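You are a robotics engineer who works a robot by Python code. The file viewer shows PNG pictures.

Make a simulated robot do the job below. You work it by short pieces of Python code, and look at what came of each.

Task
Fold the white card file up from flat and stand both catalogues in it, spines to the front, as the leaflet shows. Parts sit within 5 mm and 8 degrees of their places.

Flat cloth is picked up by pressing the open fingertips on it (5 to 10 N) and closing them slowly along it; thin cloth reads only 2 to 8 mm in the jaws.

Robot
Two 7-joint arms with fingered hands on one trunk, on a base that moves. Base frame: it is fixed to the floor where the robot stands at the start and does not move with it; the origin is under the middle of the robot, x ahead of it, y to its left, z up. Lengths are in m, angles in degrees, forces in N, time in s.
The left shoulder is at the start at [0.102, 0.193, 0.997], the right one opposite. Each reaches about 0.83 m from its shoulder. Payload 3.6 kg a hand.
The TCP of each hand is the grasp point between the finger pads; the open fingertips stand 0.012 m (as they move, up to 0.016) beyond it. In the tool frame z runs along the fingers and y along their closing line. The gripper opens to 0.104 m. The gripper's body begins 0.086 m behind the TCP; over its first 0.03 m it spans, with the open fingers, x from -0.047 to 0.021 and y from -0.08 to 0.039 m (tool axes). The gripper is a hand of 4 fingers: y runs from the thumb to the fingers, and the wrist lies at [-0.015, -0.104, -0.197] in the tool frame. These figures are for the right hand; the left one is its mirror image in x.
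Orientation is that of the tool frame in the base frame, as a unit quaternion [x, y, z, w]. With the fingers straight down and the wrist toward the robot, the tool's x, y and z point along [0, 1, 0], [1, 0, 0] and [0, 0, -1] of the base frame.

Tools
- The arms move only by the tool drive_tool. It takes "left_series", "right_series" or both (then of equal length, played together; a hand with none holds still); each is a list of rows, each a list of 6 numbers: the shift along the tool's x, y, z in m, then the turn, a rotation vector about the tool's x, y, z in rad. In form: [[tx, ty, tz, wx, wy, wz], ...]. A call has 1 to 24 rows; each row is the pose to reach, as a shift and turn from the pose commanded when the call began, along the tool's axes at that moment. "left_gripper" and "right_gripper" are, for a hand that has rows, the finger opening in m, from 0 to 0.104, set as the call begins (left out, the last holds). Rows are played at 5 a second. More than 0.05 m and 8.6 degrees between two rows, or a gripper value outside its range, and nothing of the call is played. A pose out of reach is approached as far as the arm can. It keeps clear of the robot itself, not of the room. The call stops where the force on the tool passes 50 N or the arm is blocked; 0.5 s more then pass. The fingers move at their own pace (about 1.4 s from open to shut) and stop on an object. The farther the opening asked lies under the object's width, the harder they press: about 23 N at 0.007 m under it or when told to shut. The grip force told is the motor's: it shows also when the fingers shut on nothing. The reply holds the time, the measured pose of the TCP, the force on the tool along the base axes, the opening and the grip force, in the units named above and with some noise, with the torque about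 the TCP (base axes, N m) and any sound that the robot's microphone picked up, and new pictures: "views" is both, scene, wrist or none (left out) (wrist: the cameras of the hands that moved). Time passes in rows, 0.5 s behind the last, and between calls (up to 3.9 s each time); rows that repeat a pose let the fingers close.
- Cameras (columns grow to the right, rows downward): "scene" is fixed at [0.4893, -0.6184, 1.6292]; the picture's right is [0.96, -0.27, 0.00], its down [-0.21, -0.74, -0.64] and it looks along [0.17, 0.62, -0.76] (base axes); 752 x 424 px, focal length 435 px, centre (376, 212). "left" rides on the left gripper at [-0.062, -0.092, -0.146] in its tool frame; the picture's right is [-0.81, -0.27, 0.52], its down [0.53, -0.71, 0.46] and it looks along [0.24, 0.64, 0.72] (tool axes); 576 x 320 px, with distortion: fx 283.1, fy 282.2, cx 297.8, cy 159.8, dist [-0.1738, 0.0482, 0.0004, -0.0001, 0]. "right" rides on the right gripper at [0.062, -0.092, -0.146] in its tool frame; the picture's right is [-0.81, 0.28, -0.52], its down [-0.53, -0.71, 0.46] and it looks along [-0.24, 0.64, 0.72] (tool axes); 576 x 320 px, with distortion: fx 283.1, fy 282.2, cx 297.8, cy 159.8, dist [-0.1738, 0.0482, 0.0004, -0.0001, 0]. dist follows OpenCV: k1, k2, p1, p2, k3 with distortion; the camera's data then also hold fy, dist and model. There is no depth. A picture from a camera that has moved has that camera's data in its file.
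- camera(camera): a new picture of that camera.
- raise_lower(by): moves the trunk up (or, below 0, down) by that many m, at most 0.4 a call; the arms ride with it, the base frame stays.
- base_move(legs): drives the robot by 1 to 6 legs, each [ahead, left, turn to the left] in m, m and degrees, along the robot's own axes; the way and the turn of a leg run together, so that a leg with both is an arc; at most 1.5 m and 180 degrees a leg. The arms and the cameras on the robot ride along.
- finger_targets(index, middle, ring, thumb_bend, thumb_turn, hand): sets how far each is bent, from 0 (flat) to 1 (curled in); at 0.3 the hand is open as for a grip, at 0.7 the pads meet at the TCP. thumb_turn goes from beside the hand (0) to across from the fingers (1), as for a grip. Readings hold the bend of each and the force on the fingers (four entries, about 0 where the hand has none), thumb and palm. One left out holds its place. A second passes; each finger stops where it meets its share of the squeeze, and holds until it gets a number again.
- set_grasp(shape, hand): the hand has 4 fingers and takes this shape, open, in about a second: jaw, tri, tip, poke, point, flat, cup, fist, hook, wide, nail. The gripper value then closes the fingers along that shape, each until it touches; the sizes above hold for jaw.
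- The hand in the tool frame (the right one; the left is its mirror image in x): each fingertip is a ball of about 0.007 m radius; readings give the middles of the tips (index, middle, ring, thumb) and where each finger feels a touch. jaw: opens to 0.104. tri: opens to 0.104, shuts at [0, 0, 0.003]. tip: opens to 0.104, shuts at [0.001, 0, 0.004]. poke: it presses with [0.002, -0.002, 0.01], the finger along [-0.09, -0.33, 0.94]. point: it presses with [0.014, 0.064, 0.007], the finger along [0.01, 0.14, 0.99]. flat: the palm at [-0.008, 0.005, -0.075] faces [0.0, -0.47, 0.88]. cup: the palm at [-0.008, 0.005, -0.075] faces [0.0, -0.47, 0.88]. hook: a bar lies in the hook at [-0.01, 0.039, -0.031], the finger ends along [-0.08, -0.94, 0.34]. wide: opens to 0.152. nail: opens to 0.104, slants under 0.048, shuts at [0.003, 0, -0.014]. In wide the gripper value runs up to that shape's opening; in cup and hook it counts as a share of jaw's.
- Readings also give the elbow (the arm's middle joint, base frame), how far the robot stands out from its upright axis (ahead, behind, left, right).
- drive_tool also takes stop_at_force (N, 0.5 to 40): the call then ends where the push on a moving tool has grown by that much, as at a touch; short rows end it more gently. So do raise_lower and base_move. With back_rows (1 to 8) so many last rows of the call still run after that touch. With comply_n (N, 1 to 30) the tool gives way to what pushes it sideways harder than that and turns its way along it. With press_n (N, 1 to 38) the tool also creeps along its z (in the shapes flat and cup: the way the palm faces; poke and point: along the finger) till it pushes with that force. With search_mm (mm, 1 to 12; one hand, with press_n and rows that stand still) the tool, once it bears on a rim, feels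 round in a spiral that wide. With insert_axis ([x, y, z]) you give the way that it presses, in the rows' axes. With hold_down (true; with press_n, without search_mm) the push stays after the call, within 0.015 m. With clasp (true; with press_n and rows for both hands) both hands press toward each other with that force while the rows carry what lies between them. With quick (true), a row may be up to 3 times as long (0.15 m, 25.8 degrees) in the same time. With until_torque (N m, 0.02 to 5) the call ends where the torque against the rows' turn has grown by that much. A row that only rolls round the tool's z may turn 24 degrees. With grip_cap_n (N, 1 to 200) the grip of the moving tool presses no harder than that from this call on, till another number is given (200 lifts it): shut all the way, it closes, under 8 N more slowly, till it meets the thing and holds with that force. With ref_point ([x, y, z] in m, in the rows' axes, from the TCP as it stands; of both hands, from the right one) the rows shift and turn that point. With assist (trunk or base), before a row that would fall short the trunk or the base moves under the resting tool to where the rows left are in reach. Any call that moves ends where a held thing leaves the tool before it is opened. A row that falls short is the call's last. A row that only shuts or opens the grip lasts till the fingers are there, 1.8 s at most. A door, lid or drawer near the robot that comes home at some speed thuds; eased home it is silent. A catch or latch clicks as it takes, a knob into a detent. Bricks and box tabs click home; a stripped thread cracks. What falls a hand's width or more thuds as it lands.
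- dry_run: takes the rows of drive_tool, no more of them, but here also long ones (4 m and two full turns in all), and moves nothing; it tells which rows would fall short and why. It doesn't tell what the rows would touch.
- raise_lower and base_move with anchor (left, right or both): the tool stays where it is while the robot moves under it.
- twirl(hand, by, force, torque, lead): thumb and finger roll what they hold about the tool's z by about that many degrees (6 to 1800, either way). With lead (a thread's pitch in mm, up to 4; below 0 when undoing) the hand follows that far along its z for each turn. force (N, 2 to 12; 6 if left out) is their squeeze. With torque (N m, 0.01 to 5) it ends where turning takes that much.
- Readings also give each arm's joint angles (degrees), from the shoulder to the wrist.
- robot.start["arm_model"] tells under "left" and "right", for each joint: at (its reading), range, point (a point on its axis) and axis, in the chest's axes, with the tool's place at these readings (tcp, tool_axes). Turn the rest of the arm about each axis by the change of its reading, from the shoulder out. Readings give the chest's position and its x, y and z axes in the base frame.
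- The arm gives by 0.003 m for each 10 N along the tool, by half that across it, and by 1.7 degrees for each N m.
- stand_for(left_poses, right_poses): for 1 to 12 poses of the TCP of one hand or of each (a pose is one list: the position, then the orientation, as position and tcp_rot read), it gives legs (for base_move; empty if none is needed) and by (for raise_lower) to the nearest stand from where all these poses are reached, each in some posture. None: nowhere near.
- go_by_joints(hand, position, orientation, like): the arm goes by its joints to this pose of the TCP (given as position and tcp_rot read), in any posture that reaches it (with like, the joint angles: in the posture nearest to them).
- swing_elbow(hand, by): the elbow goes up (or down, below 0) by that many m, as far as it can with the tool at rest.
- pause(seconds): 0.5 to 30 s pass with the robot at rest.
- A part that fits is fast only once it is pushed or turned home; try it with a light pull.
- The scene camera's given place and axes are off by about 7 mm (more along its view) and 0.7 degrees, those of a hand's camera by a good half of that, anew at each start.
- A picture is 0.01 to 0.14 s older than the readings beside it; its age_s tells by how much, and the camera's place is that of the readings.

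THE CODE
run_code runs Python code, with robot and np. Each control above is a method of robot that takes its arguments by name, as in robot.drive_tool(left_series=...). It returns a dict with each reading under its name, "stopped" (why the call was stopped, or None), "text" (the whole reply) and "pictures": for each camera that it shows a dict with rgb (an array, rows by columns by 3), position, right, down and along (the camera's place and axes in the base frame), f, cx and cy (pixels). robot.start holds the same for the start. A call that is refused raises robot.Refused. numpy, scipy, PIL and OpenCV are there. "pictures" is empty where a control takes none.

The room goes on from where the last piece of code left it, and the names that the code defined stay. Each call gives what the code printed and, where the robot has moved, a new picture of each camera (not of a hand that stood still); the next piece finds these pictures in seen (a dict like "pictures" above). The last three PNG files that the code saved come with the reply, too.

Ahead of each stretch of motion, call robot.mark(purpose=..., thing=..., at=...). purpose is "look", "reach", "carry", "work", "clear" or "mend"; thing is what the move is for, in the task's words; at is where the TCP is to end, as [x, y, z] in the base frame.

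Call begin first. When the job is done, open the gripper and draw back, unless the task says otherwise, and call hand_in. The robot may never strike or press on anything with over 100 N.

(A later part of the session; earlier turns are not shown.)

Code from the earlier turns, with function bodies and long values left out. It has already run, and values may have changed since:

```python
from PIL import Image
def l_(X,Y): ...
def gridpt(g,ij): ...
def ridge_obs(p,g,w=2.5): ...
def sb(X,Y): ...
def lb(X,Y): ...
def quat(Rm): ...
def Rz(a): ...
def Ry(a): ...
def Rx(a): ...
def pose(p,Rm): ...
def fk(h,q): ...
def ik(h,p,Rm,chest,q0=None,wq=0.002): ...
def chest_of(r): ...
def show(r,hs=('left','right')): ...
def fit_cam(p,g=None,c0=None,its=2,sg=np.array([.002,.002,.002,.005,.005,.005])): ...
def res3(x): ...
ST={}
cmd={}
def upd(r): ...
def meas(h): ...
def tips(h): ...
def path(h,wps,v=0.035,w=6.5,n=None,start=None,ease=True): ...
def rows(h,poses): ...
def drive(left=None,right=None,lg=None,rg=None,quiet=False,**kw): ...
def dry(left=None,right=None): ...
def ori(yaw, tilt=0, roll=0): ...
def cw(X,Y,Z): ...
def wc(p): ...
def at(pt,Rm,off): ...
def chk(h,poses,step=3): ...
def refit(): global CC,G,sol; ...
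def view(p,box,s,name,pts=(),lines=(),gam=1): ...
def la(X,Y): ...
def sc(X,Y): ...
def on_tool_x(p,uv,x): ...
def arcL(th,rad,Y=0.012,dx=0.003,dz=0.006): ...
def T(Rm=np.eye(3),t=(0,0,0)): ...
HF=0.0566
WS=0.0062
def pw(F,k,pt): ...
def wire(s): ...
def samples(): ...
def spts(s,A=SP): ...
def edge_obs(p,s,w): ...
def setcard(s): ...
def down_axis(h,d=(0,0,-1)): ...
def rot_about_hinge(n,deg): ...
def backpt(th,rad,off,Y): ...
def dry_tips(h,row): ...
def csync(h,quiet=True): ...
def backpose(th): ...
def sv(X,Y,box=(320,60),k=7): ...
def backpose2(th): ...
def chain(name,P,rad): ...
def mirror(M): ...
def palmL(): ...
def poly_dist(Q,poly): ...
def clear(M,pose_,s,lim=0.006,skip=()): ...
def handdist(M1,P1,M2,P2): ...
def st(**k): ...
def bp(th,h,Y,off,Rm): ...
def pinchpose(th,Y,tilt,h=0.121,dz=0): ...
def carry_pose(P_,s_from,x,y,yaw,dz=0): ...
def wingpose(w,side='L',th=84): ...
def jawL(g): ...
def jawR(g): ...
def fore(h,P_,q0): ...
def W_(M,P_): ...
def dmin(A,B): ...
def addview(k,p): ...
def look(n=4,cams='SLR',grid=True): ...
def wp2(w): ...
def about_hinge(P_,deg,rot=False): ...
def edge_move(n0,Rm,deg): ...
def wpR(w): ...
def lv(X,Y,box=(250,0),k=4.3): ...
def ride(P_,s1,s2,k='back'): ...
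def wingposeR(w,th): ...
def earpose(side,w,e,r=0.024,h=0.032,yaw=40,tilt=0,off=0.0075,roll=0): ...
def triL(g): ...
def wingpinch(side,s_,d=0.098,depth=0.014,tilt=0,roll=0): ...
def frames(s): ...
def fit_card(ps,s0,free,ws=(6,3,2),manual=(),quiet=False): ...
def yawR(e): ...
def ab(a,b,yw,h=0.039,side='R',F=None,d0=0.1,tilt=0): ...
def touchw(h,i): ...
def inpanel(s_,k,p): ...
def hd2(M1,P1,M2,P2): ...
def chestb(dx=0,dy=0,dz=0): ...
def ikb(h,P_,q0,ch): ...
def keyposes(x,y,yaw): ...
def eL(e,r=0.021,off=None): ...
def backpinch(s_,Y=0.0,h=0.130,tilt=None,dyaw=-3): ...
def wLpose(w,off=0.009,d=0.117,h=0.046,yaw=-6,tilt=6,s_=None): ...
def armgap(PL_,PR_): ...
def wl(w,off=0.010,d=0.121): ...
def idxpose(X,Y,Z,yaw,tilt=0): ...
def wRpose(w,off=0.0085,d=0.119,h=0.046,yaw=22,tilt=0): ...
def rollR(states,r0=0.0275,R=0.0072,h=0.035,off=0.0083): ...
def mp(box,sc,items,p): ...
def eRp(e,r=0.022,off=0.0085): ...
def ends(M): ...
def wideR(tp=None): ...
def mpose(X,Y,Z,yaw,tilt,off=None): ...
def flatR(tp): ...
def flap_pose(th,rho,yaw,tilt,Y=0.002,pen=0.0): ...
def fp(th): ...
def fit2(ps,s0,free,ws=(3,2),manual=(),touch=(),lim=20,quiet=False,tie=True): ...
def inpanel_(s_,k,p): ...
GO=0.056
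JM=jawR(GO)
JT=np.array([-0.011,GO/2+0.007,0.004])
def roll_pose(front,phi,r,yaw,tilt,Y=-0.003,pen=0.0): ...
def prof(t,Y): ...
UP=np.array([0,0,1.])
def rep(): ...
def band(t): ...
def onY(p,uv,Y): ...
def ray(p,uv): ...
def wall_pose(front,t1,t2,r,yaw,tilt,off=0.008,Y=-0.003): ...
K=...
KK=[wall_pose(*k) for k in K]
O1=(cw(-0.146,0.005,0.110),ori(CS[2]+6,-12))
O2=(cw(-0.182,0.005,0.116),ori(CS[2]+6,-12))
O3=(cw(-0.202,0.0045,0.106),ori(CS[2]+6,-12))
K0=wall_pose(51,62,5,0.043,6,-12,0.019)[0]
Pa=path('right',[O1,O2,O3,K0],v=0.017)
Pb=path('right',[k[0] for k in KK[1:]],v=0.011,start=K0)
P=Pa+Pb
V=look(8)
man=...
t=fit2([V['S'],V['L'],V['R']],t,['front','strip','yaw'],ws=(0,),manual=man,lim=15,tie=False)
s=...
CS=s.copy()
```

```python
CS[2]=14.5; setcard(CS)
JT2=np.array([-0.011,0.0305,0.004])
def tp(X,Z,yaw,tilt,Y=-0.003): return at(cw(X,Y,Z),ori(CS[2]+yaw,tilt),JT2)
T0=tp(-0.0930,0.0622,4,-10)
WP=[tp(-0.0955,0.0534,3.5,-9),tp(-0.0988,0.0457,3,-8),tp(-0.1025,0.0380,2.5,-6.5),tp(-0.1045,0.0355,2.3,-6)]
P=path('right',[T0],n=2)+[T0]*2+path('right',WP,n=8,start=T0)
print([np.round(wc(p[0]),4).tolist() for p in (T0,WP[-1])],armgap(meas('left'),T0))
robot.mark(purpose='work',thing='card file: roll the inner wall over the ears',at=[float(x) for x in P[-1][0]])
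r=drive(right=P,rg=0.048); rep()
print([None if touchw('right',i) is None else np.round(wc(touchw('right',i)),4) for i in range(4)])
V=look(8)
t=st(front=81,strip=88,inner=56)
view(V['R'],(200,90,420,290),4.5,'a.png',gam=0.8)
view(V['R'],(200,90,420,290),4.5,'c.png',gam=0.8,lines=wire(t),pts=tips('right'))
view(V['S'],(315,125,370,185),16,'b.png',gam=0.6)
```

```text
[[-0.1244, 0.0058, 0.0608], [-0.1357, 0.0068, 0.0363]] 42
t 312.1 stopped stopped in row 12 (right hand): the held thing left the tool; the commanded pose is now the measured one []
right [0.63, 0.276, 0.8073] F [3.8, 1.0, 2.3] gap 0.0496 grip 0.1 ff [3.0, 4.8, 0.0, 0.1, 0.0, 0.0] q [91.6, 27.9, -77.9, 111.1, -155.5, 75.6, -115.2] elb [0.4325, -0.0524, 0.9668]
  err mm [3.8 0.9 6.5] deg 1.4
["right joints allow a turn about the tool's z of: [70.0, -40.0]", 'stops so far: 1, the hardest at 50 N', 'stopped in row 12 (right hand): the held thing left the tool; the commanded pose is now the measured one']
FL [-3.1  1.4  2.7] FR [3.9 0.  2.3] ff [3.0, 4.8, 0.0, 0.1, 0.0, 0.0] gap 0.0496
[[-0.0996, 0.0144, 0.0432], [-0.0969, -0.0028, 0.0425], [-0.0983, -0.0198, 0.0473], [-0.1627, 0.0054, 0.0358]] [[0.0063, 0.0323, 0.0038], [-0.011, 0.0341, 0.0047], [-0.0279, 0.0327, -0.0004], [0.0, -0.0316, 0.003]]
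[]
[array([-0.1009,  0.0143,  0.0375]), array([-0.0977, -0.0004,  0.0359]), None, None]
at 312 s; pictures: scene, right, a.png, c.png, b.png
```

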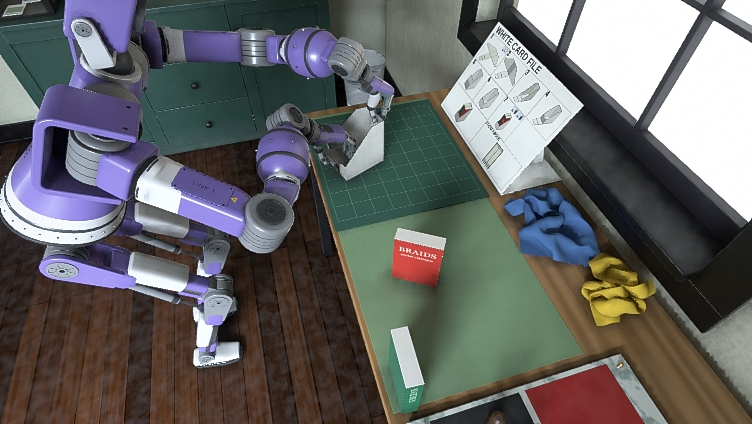

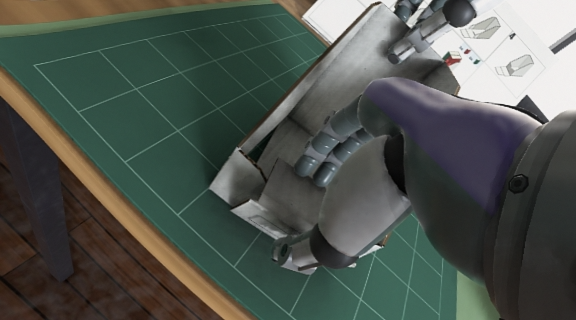

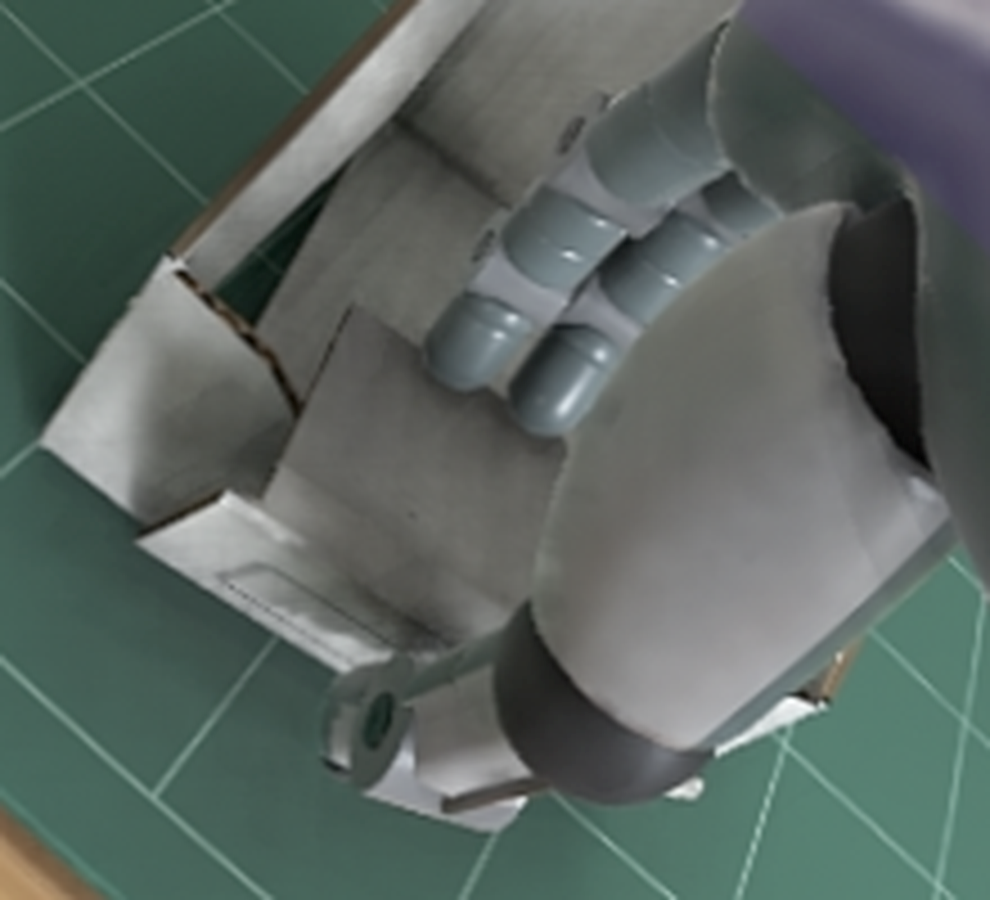

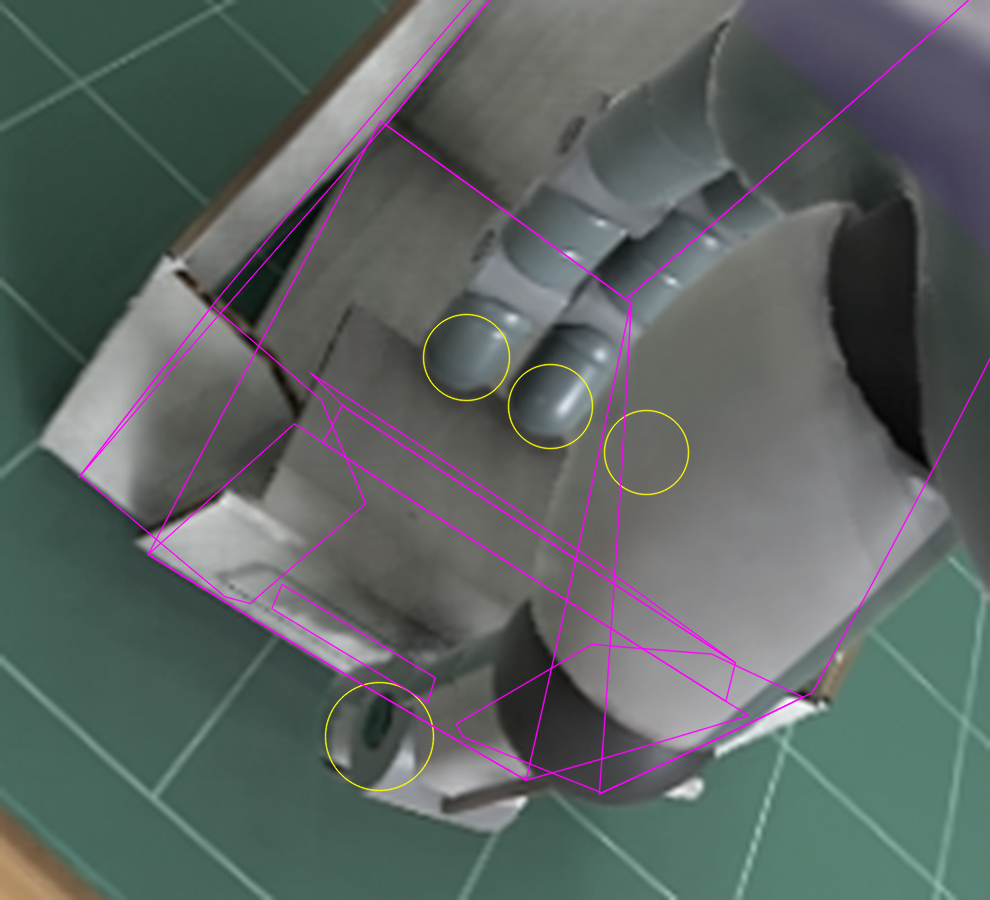

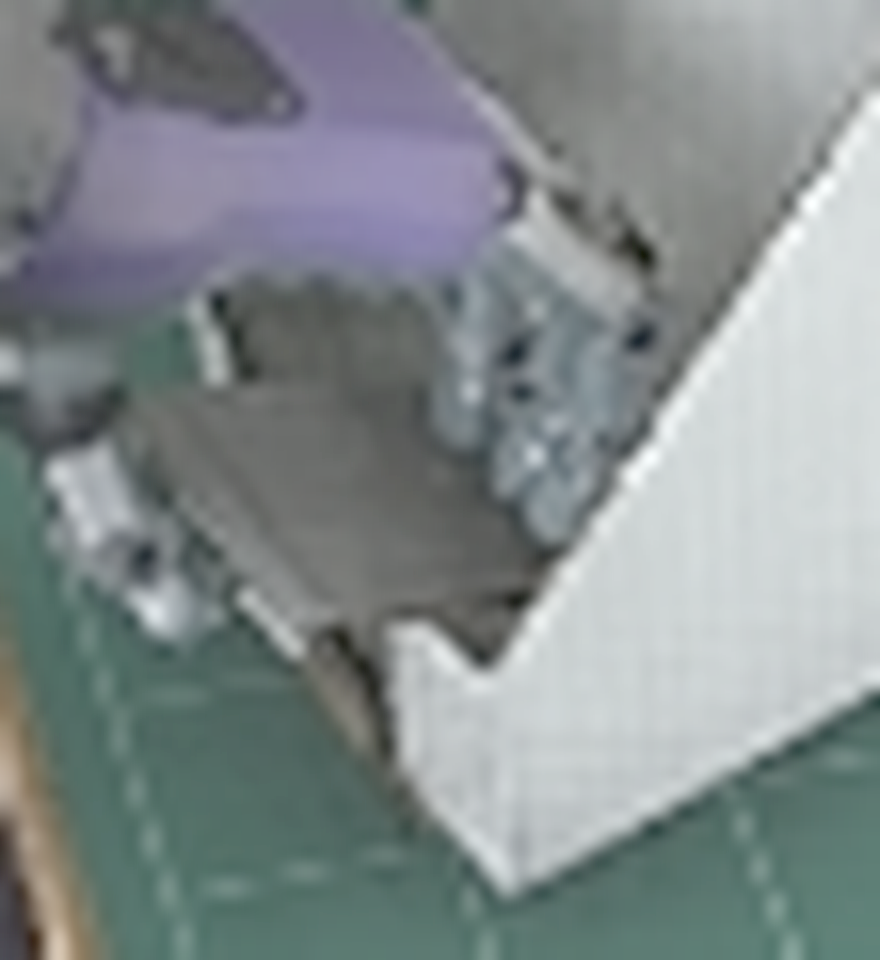

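```python
V=look(12); show(ST)
man=mp((200,90),4.5,[('front',(-HF-0.001,0.0384,-0.001),(226,493)),('front',(0,0.0384,-0.001),(135,541)),('inner',(-0.0526,0.0315,-0.001),(355,305)),('wL',(0.0023,0.1317,-0.001),(39,441)),('wL',(0.0539,0.1317,0),(172,258)),('front',(-HF-0.001,-0.0384,-0.001),(703,792)),('wR',(0.0539,-0.1317,-0.001),(828,705)),('eL',(0.052,0.019,0),(250,335))],V['R'])
t=st(front=70,strip=85,inner=45,wL=78,wR=82,eL=92,eR=85)
t=fit2([V['S'],V['L'],V['R']],t,['front','strip','inner','yaw','wL','wR','eL','x','y'],ws=(0,),manual=man,lim=25,tie=False)
s=fit2([V['S'],V['L'],V['R']],t,['x','y','yaw','back','wL','wR','front','strip','inner','eL','eR','pitch'],ws=(1.5,1.5),manual=man,lim=8,tie=False)
print([inpanel(s,'inner',p) for p in tips('right')[:3]])
F=frames(s)
for k,q in(('front',(-HF,0,0)),('strip',(-WS,0,0)),('inner',(-0.0556,0,0))): print(k,inpanel(s,'floor',pw(F,k,q)))
for sd,sg in(('L',1),('R',-1)):
    for q in ((0.052,sg*0.019,0),(0.042,sg*0.0335,0)): print(sd,inpanel(s,'floor',pw(F,'e'+sd,q)),inpanel(s,'inner',pw(F,'e'+sd,q)))
view(V['R'],(205,130,315,220),9,'a.png',gam=0.8)
view(V['R'],(200,90,420,290),4.5,'c.png',gam=0.8,lines=wire(s),pts=tips('right'))
view(V['S'],(315,125,370,185),16,'b.png',gam=0.6,lines=wire(s))
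```

```text
t 312.1 stopped stopped in row 12 (right hand): the held thing left the tool; the commanded pose is now the measured one []
left [0.7585, 0.3023, 0.8917] F [-3.3, 0.6, 2.7] gap 0.0 grip 22.6 ff [12.3, 7.4, 0.0, 0.0, 22.5, 0.0] q [106.9, 11.5, -65.9, 69.4, 37.9, -94.2, 70.5] elb [0.4847, 0.492, 1.041]
right [0.63, 0.276, 0.8073] F [3.8, 1.0, 2.3] gap 0.0496 grip 0.1 ff [3.0, 4.8, 0.0, 0.1, 0.0, 0.0] q [91.6, 27.9, -77.9, 111.1, -155.5, 75.6, -115.2] elb [0.4325, -0.0524, 0.9668]
fit {'front': 68.3, 'strip': 62.6, 'inner': 70.0, 'yaw': 13.5, 'wL': 79.6, 'wR': 80.6, 'eL': 90.6, 'x': 0.7593, 'y': 0.3033} [0, 0, 0] med 1.22
fit {'x': 0.7602, 'y': 0.3031, 'yaw': 13.6, 'back': 90.1, 'wL': 79.7, 'wR': 80.2, 'front': 69.5, 'strip': 69.6, 'inner': 62.0, 'eL': 92.6, 'eR': 88.5, 'pitch': -0.8} [244, 166, 131] med 0.14
[array([-50.7,  12.4,  -5.4]), array([-53.7,  -4.7,  -5.7]), array([-51.1, -21.7,  -9.9])]
front [-154.2    0.    53. ]
strip [-149.5    0.    57.1]
inner [-97.7   0.   37. ]
L [-132.2   41.5   51.8] [-18.   41.5  -1.3]
L [-134.1   27.1   41.8] [-19.9  27.1   8.7]
R [-133.6  -40.6   51.8] [-16.8 -40.6  -0.8]
R [-136.4  -26.4   41.8] [-17.7 -26.4   9.5]
at 312 s; pictures: a.png, c.png, b.png
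```

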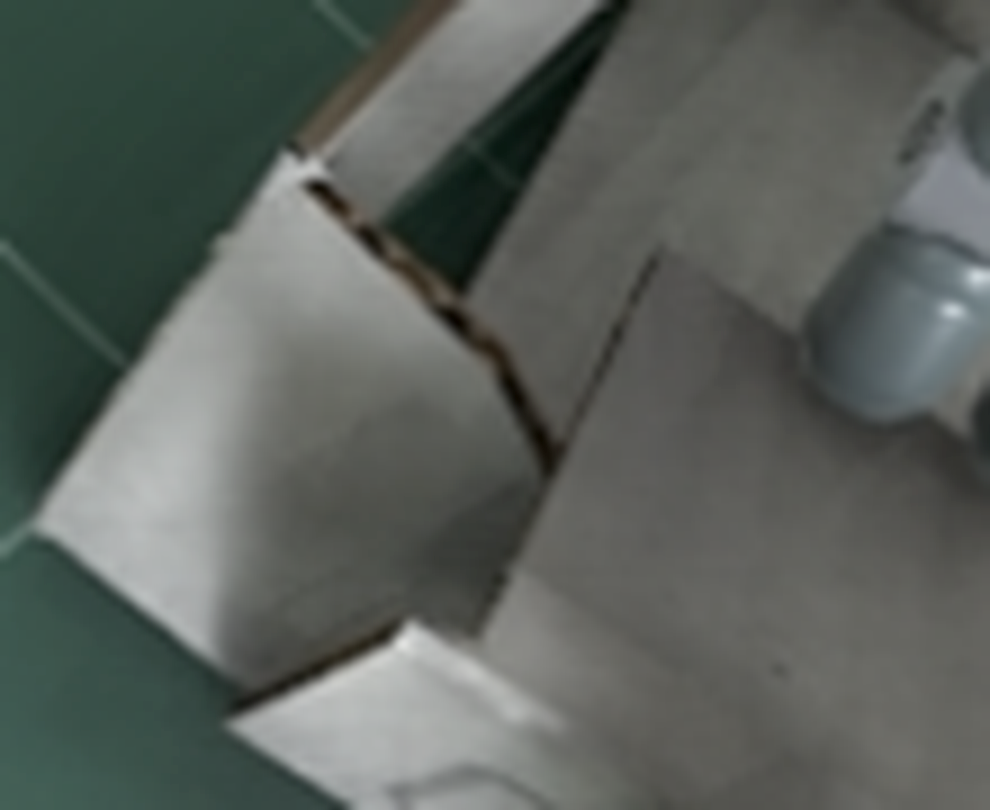

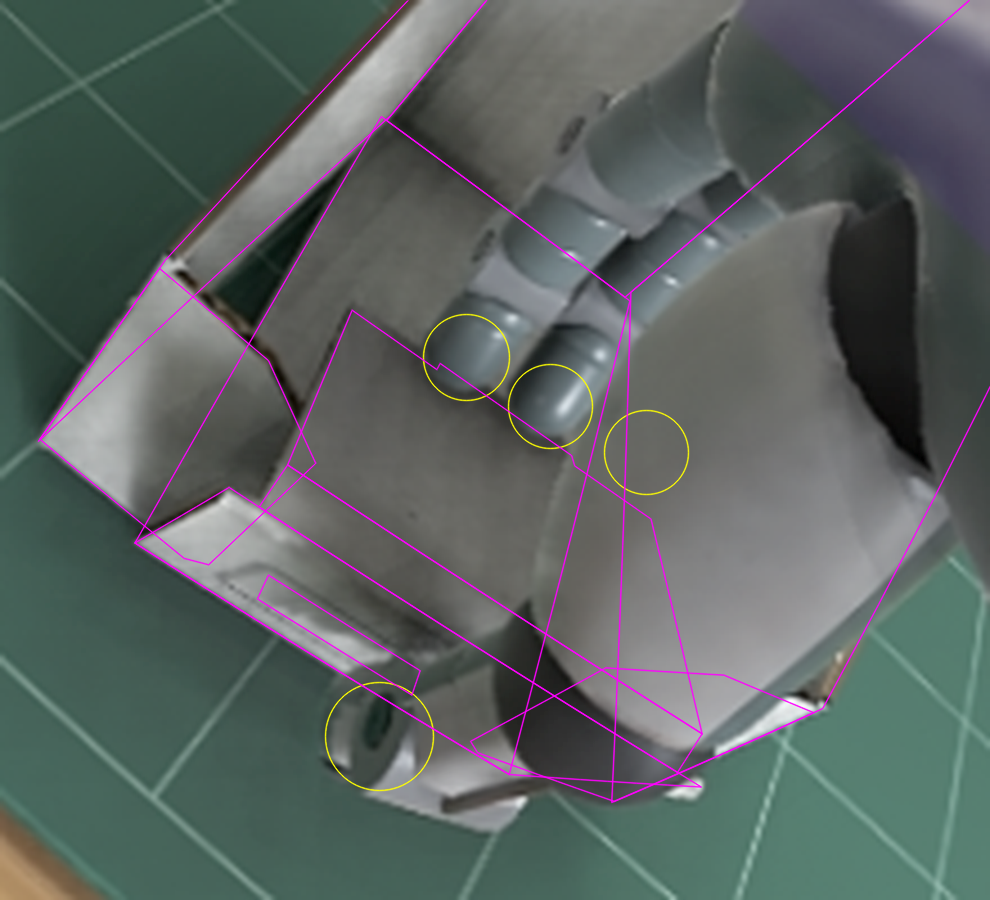

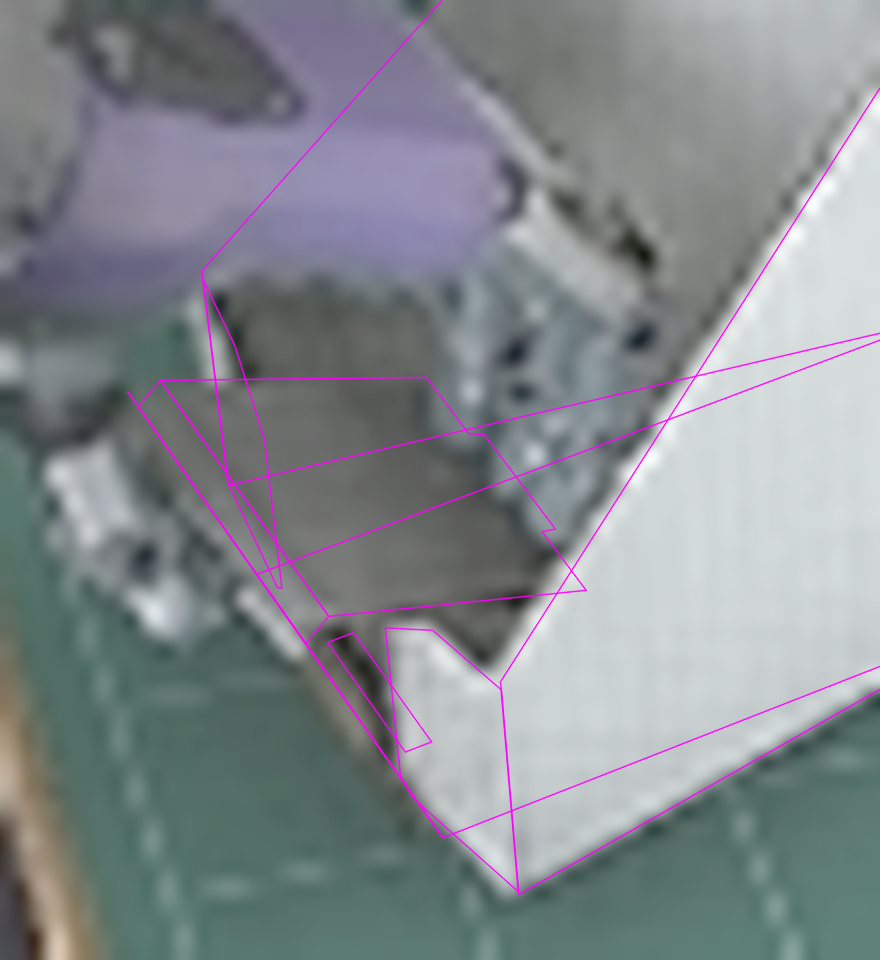

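```python
CS=s.copy(); CS[12]=0; CS[2]=14.0; setcard(CS); dX=Rz(CS[2])@np.array([1,0,0]); dY=Rz(CS[2])@np.array([0,1,0])
csync('left',quiet=False); csync('right',quiet=False)
pl,Rl=cmd['left']; PLn=(pl-0.0045*UP-0.0012*dX,Rl)
robot.mark(purpose='mend',thing='card file: press the back down again',at=[float(x) for x in meas('left')[0]])
r=drive(left=[PLn],quiet=True); rep()
robot.mark(purpose='work',thing='card file: front wall up with the thumb',at=[float(x) for x in meas('right')[0]])
r=upd(robot.finger_targets(thumb_bend=0.61,hand='right')); rep(); print([l for l in r['text'].split('\n') if 'bend' in l or 'stopped' in l])
print([None if touchw('right',i) is None else np.round(wc(touchw('right',i)),4) for i in range(4)])
V=look(8)
t=st(front=79,strip=85,inner=45)
view(V['R'],(200,90,420,290),4.5,'a.png',gam=0.8)
view(V['R'],(200,90,420,290),4.5,'c.png',gam=0.8,lines=wire(t),pts=tips('right'))
view(V['S'],(315,125,370,185),16,'b.png',gam=0.6)
```

```text
left cmd-meas mm [ 0.7  0.1 -1.9] deg [-0.07  0.21  0.04]
right cmd-meas mm [-2.2 -0.4 -1.5] deg [-0.16  0.49  0.  ]
FL [-2.3  1.1  8.7] FR [ 6.7 -0.2  1.2] ff [2.9, 6.2, 0.0, 0.0, 0.0, 0.0] gap 0.0491
[[-0.1026, 0.0119, 0.0434], [-0.1001, -0.0053, 0.0433], [-0.0989, -0.0215, 0.0479], [-0.1636, 0.0032, 0.0364]] [[0.0056, 0.0302, 0.004], [-0.0117, 0.0318, 0.0042], [-0.0279, 0.0327, -0.0004], [0.0, -0.0316, 0.003]]
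[]
FL [0.4 1.5 8.4] FR [-2.6 -1.8  1.9] ff [7.1, 8.8, 0.0, 0.0, 12.8, 0.0] gap 0.0426
[[-0.1024, 0.0132, 0.0408], [-0.0994, -0.0044, 0.0398], [-0.1027, -0.0209, 0.0442], [-0.1594, 0.0057, 0.0329]] [[0.0062, 0.0343, 0.0033], [-0.0116, 0.0363, 0.0045], [-0.0279, 0.0327, -0.0004], [0.0016, -0.0235, 0.0043]]
[]
['left_bend: [0.71, 0.7, 1.0, 0.69, 1.0]', 'right_bend: [0.49, 0.47, 0.51, 0.63, 1.0]']
[array([-0.1   ,  0.014 ,  0.0339]), array([-0.1002, -0.0017,  0.0337]), None, array([-0.1547,  0.005 ,  0.0361])]
at 314 s; pictures: scene, right, a.png, c.png, b.png
```

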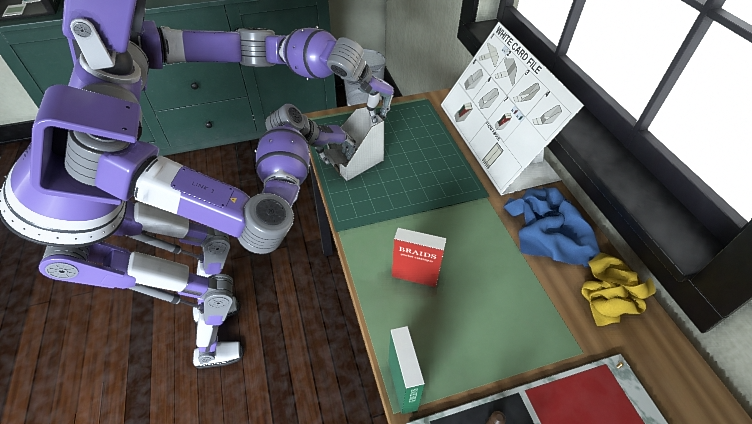

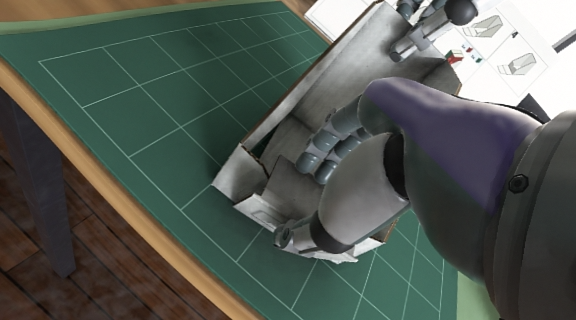

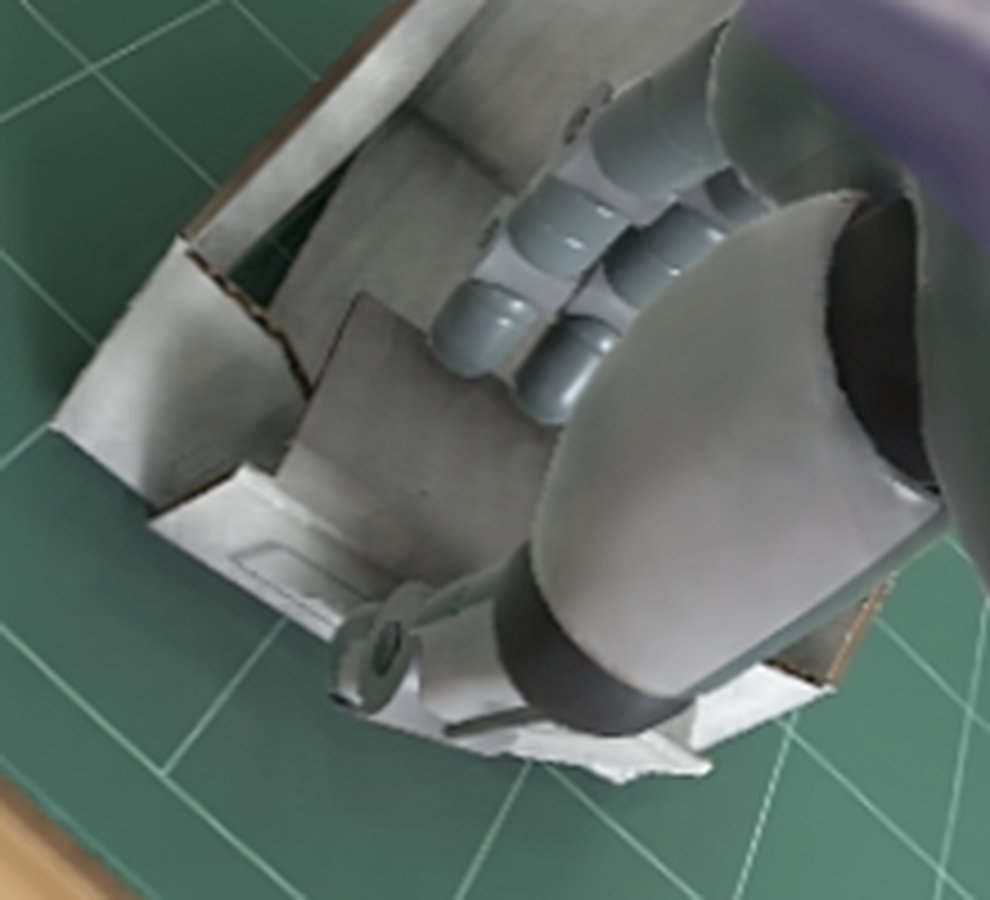

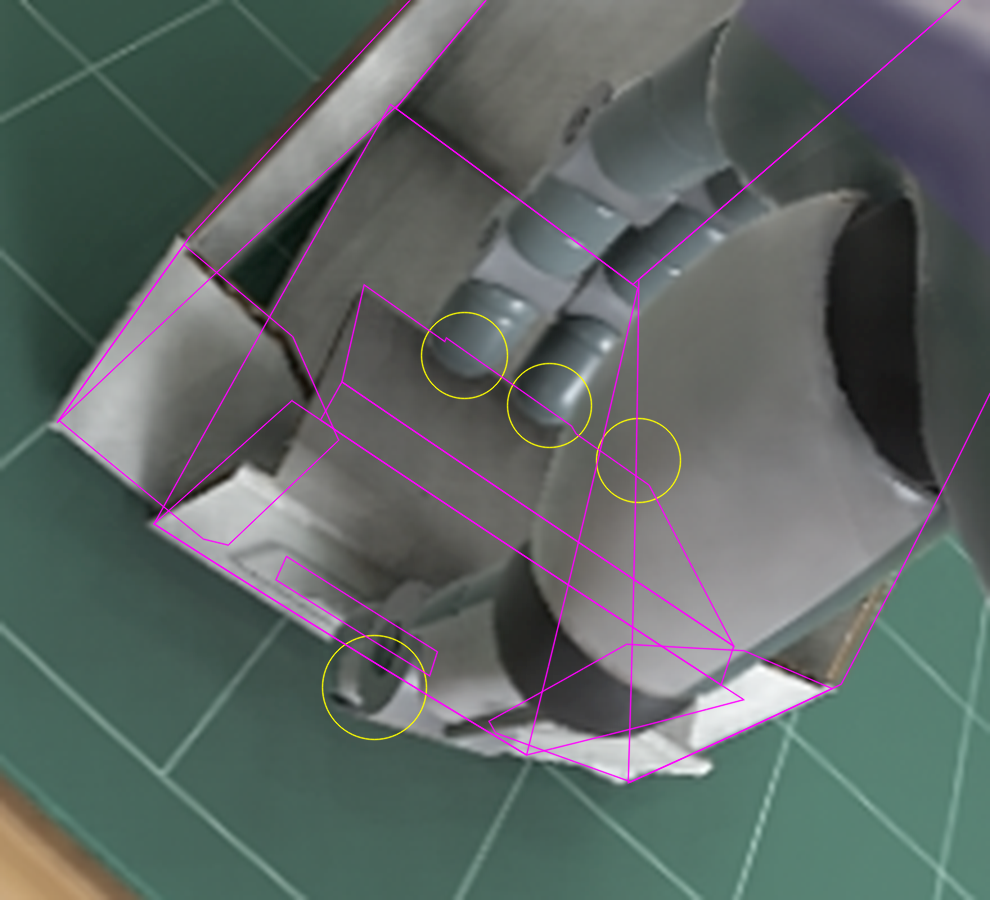

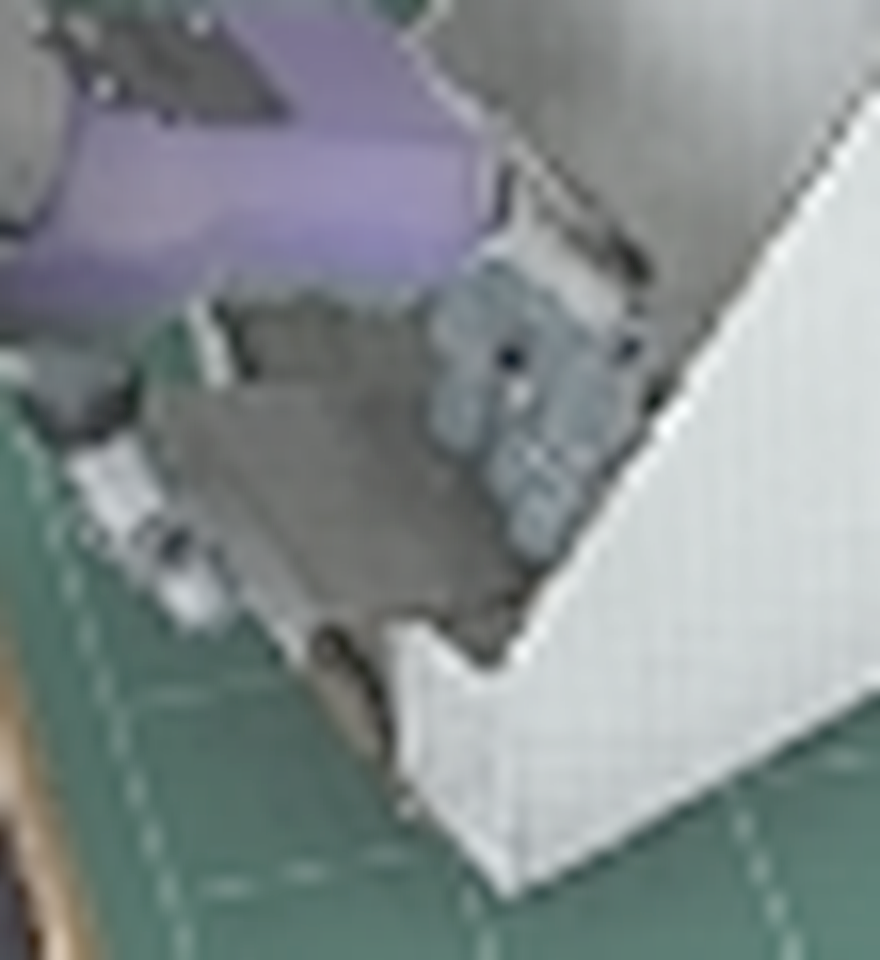

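```python
V=look(14)
view(V['R'],(240,145,320,215),13,'a.png',gam=1.0)
im=V['R']['raw'][145:215,240:320].mean(2); im=np.clip((im-70)/110*255,0,255).astype(np.uint8)
Image.fromarray(im).resize((1040,910),Image.BICUBIC).save('b.png')
def prof(t):
    F=frames(t); return [[pw(F,'front',(0,0.0384,-0.001)),pw(F,'front',(-HF,0.0384,-0.001)),pw(F,'front',(-HF,-0.0384,-0.001))],[pw(F,'strip',(0,0.034,-0.001)),pw(F,'strip',(-WS,0.034,-0.001)),pw(F,'inner',(0,0.034,-0.001)),pw(F,'inner',(-0.0526,0.0315,-0.001))],[pw(F,'strip',(-WS,0.034,-0.001)),pw(F,'strip',(-WS,-0.034,-0.001))]]
man=mp((200,90),4.5,[('front',(-HF-0.001,0.0384,-0.001),(244,466)),('front',(0,0.0384,-0.001),(148,523)),('inner',(-0.0526,0.0315,-0.001),(360,293)),('wL',(0.0023,0.1317,-0.001),(50,425)),('wL',(0.0539,0.1317,0),(183,238)),('front',(-HF-0.001,-0.0384,-0.001),(712,768)),('wR',(0.0539,-0.1317,-0.001),(835,690)),('eL',(0.052,0.019,0),(265,313))],V['R'])
t=st(front=71,strip=65,inner=68)
t=fit2([V['S'],V['L'],V['R']],t,['front','strip','inner','yaw','wL','wR','eL','x','y'],ws=(0,),manual=man,lim=35,tie=False,touch=[('inner',tips('right')[0],-0.007),('inner',tips('right')[1],-0.007)])
s=fit2([V['S'],V['L'],V['R']],t,['x','y','yaw','back','wL','wR','front','strip','inner','eL','eR','pitch'],ws=(1.5,1.5),manual=man,lim=12,tie=False)
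print([inpanel(s,'inner',p) for p in tips('right')[:3]],inpanel(s,'front',tips('right')[3]))
view(V['R'],(240,145,320,215),13,'c.png',lines=prof(s))
```

```text
fit {'front': 69.3, 'strip': 100.0, 'inner': 33.2, 'yaw': 13.5, 'wL': 79.4, 'wR': 80.6, 'eL': 95.9, 'x': 0.7593, 'y': 0.3029} [0, 0, 0] med 1.17
fit {'x': 0.7602, 'y': 0.303, 'yaw': 13.6, 'back': 90.1, 'wL': 79.7, 'wR': 80.2, 'front': 70.4, 'strip': 102.9, 'inner': 28.3, 'eL': 93.0, 'eR': 86.2, 'pitch': -0.8} [241, 163, 157] med 0.15
[array([-46.8,  12.7,  -5. ]), array([-50.1,  -4.9,  -5.1]), array([-45.5, -21.4,  -8.1])] [-40.5   4.8 -11.6]
at 314 s; pictures: a.png, b.png, c.png
```

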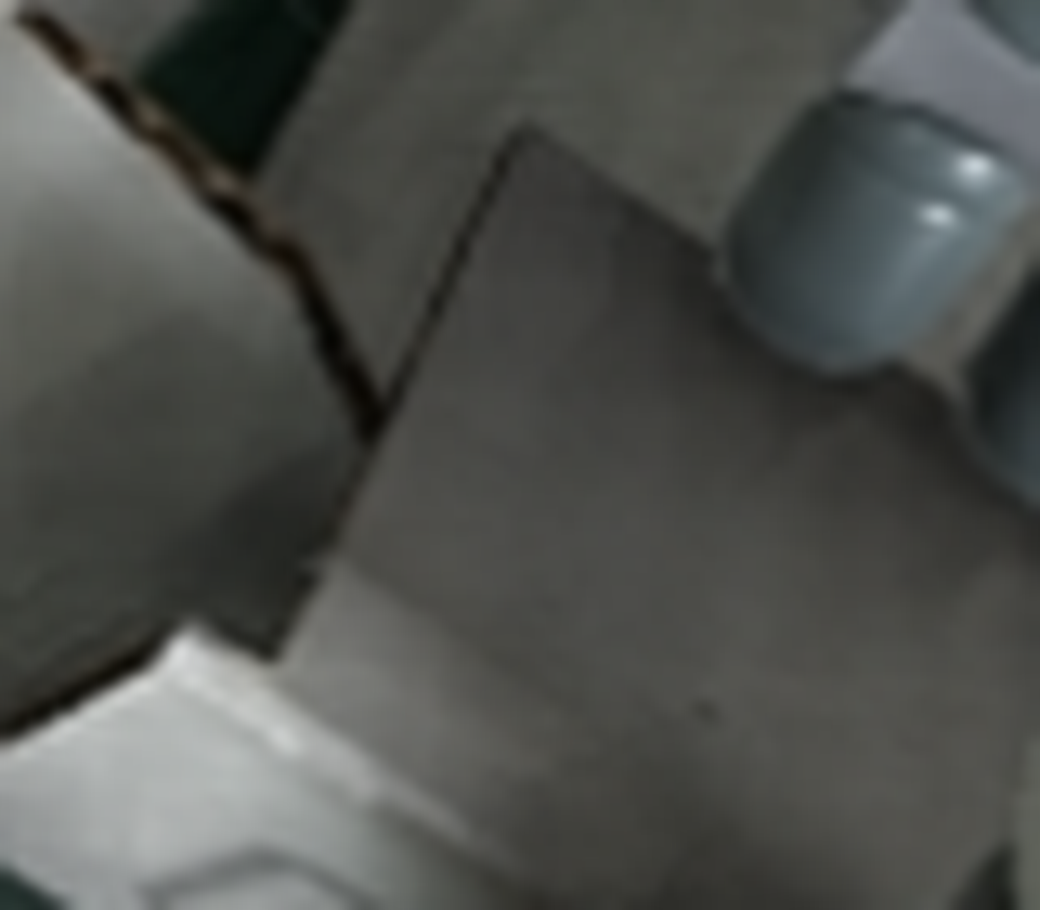

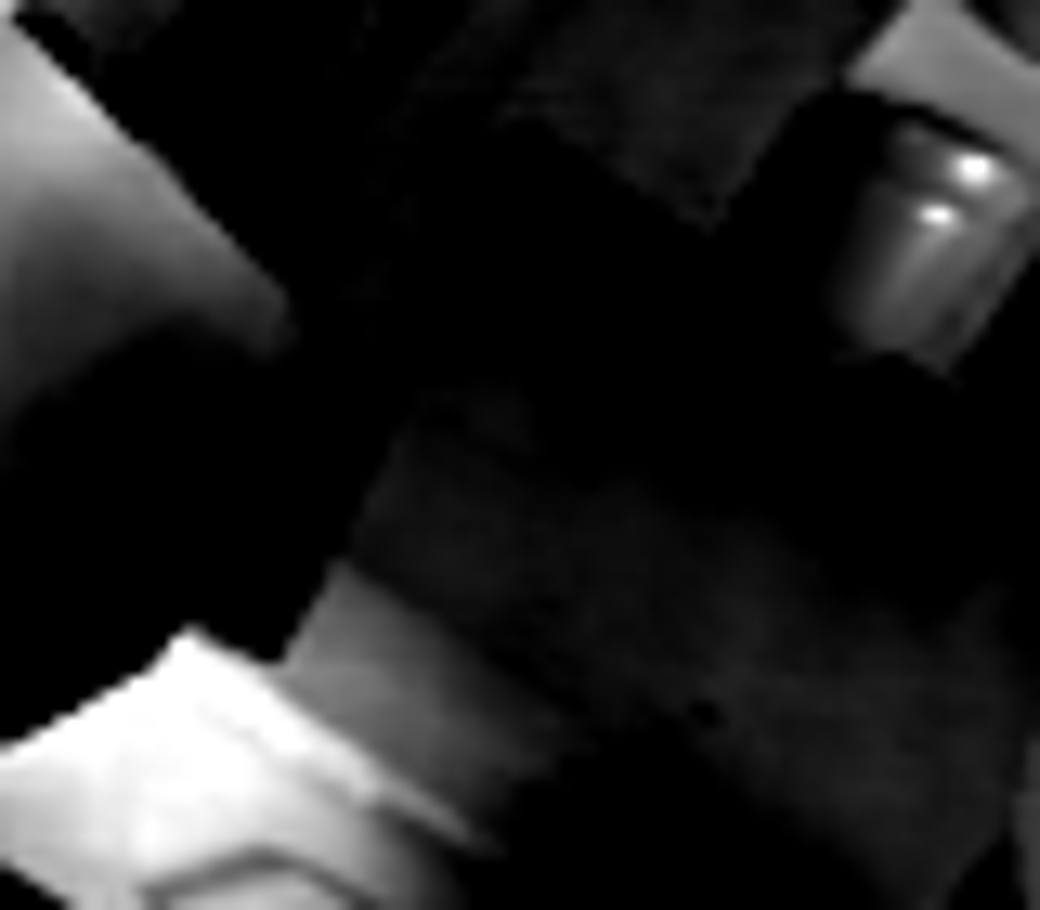

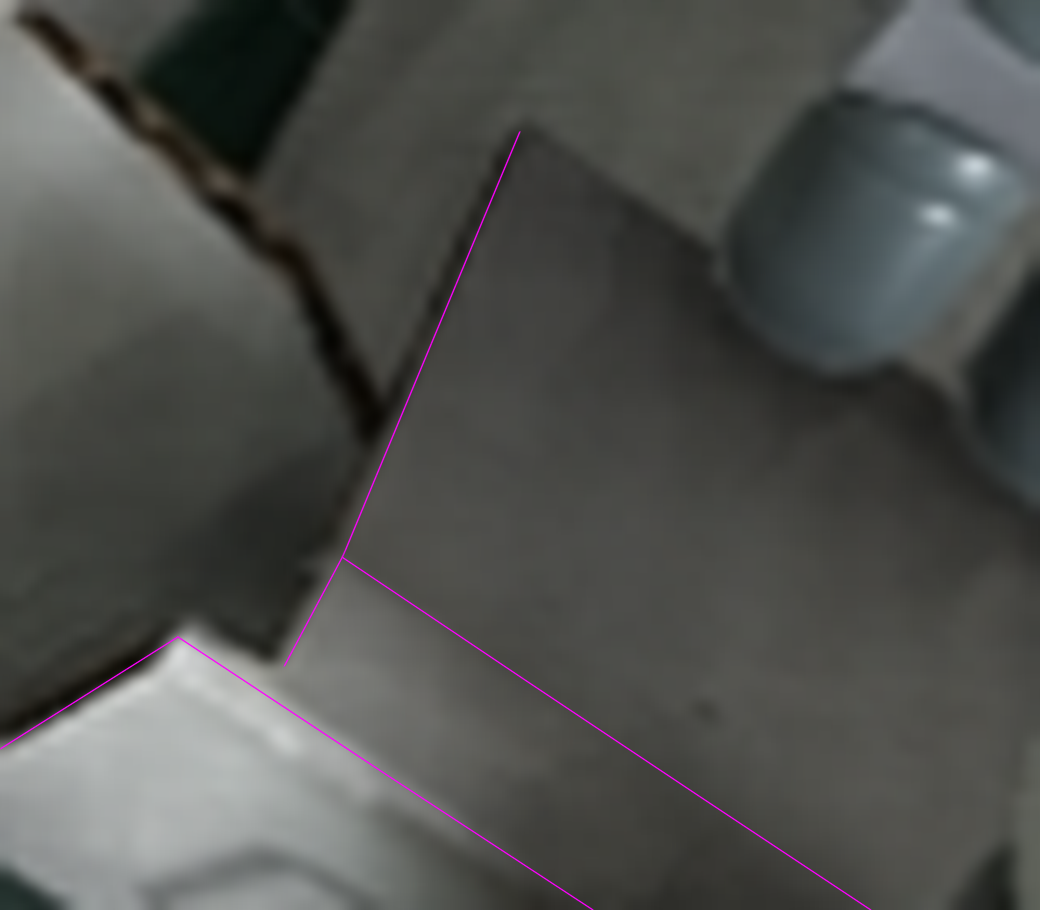

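```python
ims=[]
for th in (60,80,100,120):
    t=s.copy(); t[9]=th; t[10]=131.2-th+ (103-th)*0.09
    F=frames(t)
    L_=[[pw(F,'strip',(0.001,0.034,-0.0011)),pw(F,'strip',(-WS,0.034,-0.0011)),pw(F,'strip',(-WS,0.0,-0.0011))],[pw(F,'inner',(0,0.034,-0.0011)),pw(F,'inner',(-0.0526,0.0315,-0.0011))],[pw(F,'front',(-HF,0.0384,0.0011)),pw(F,'front',(-HF,0.0384,-0.0011)),pw(F,'front',(0,0.0384,-0.0011))]]
    view(V['R'],(245,150,295,210),10,'t.png',lines=L_,gam=0.7); ims.append(np.array(Image.open('t.png')))
Image.fromarray(np.vstack([np.hstack(ims[:2]),np.hstack(ims[2:])])).save('a.png')
import os; os.remove('t.png')
view(V['R'],(300,225,400,275),10,'b.png',gam=1.3)
view(V['S'],(322,145,352,175),30,'c.png',gam=0.7)
```

```text
at 314 s; pictures: a.png, b.png, c.png
```

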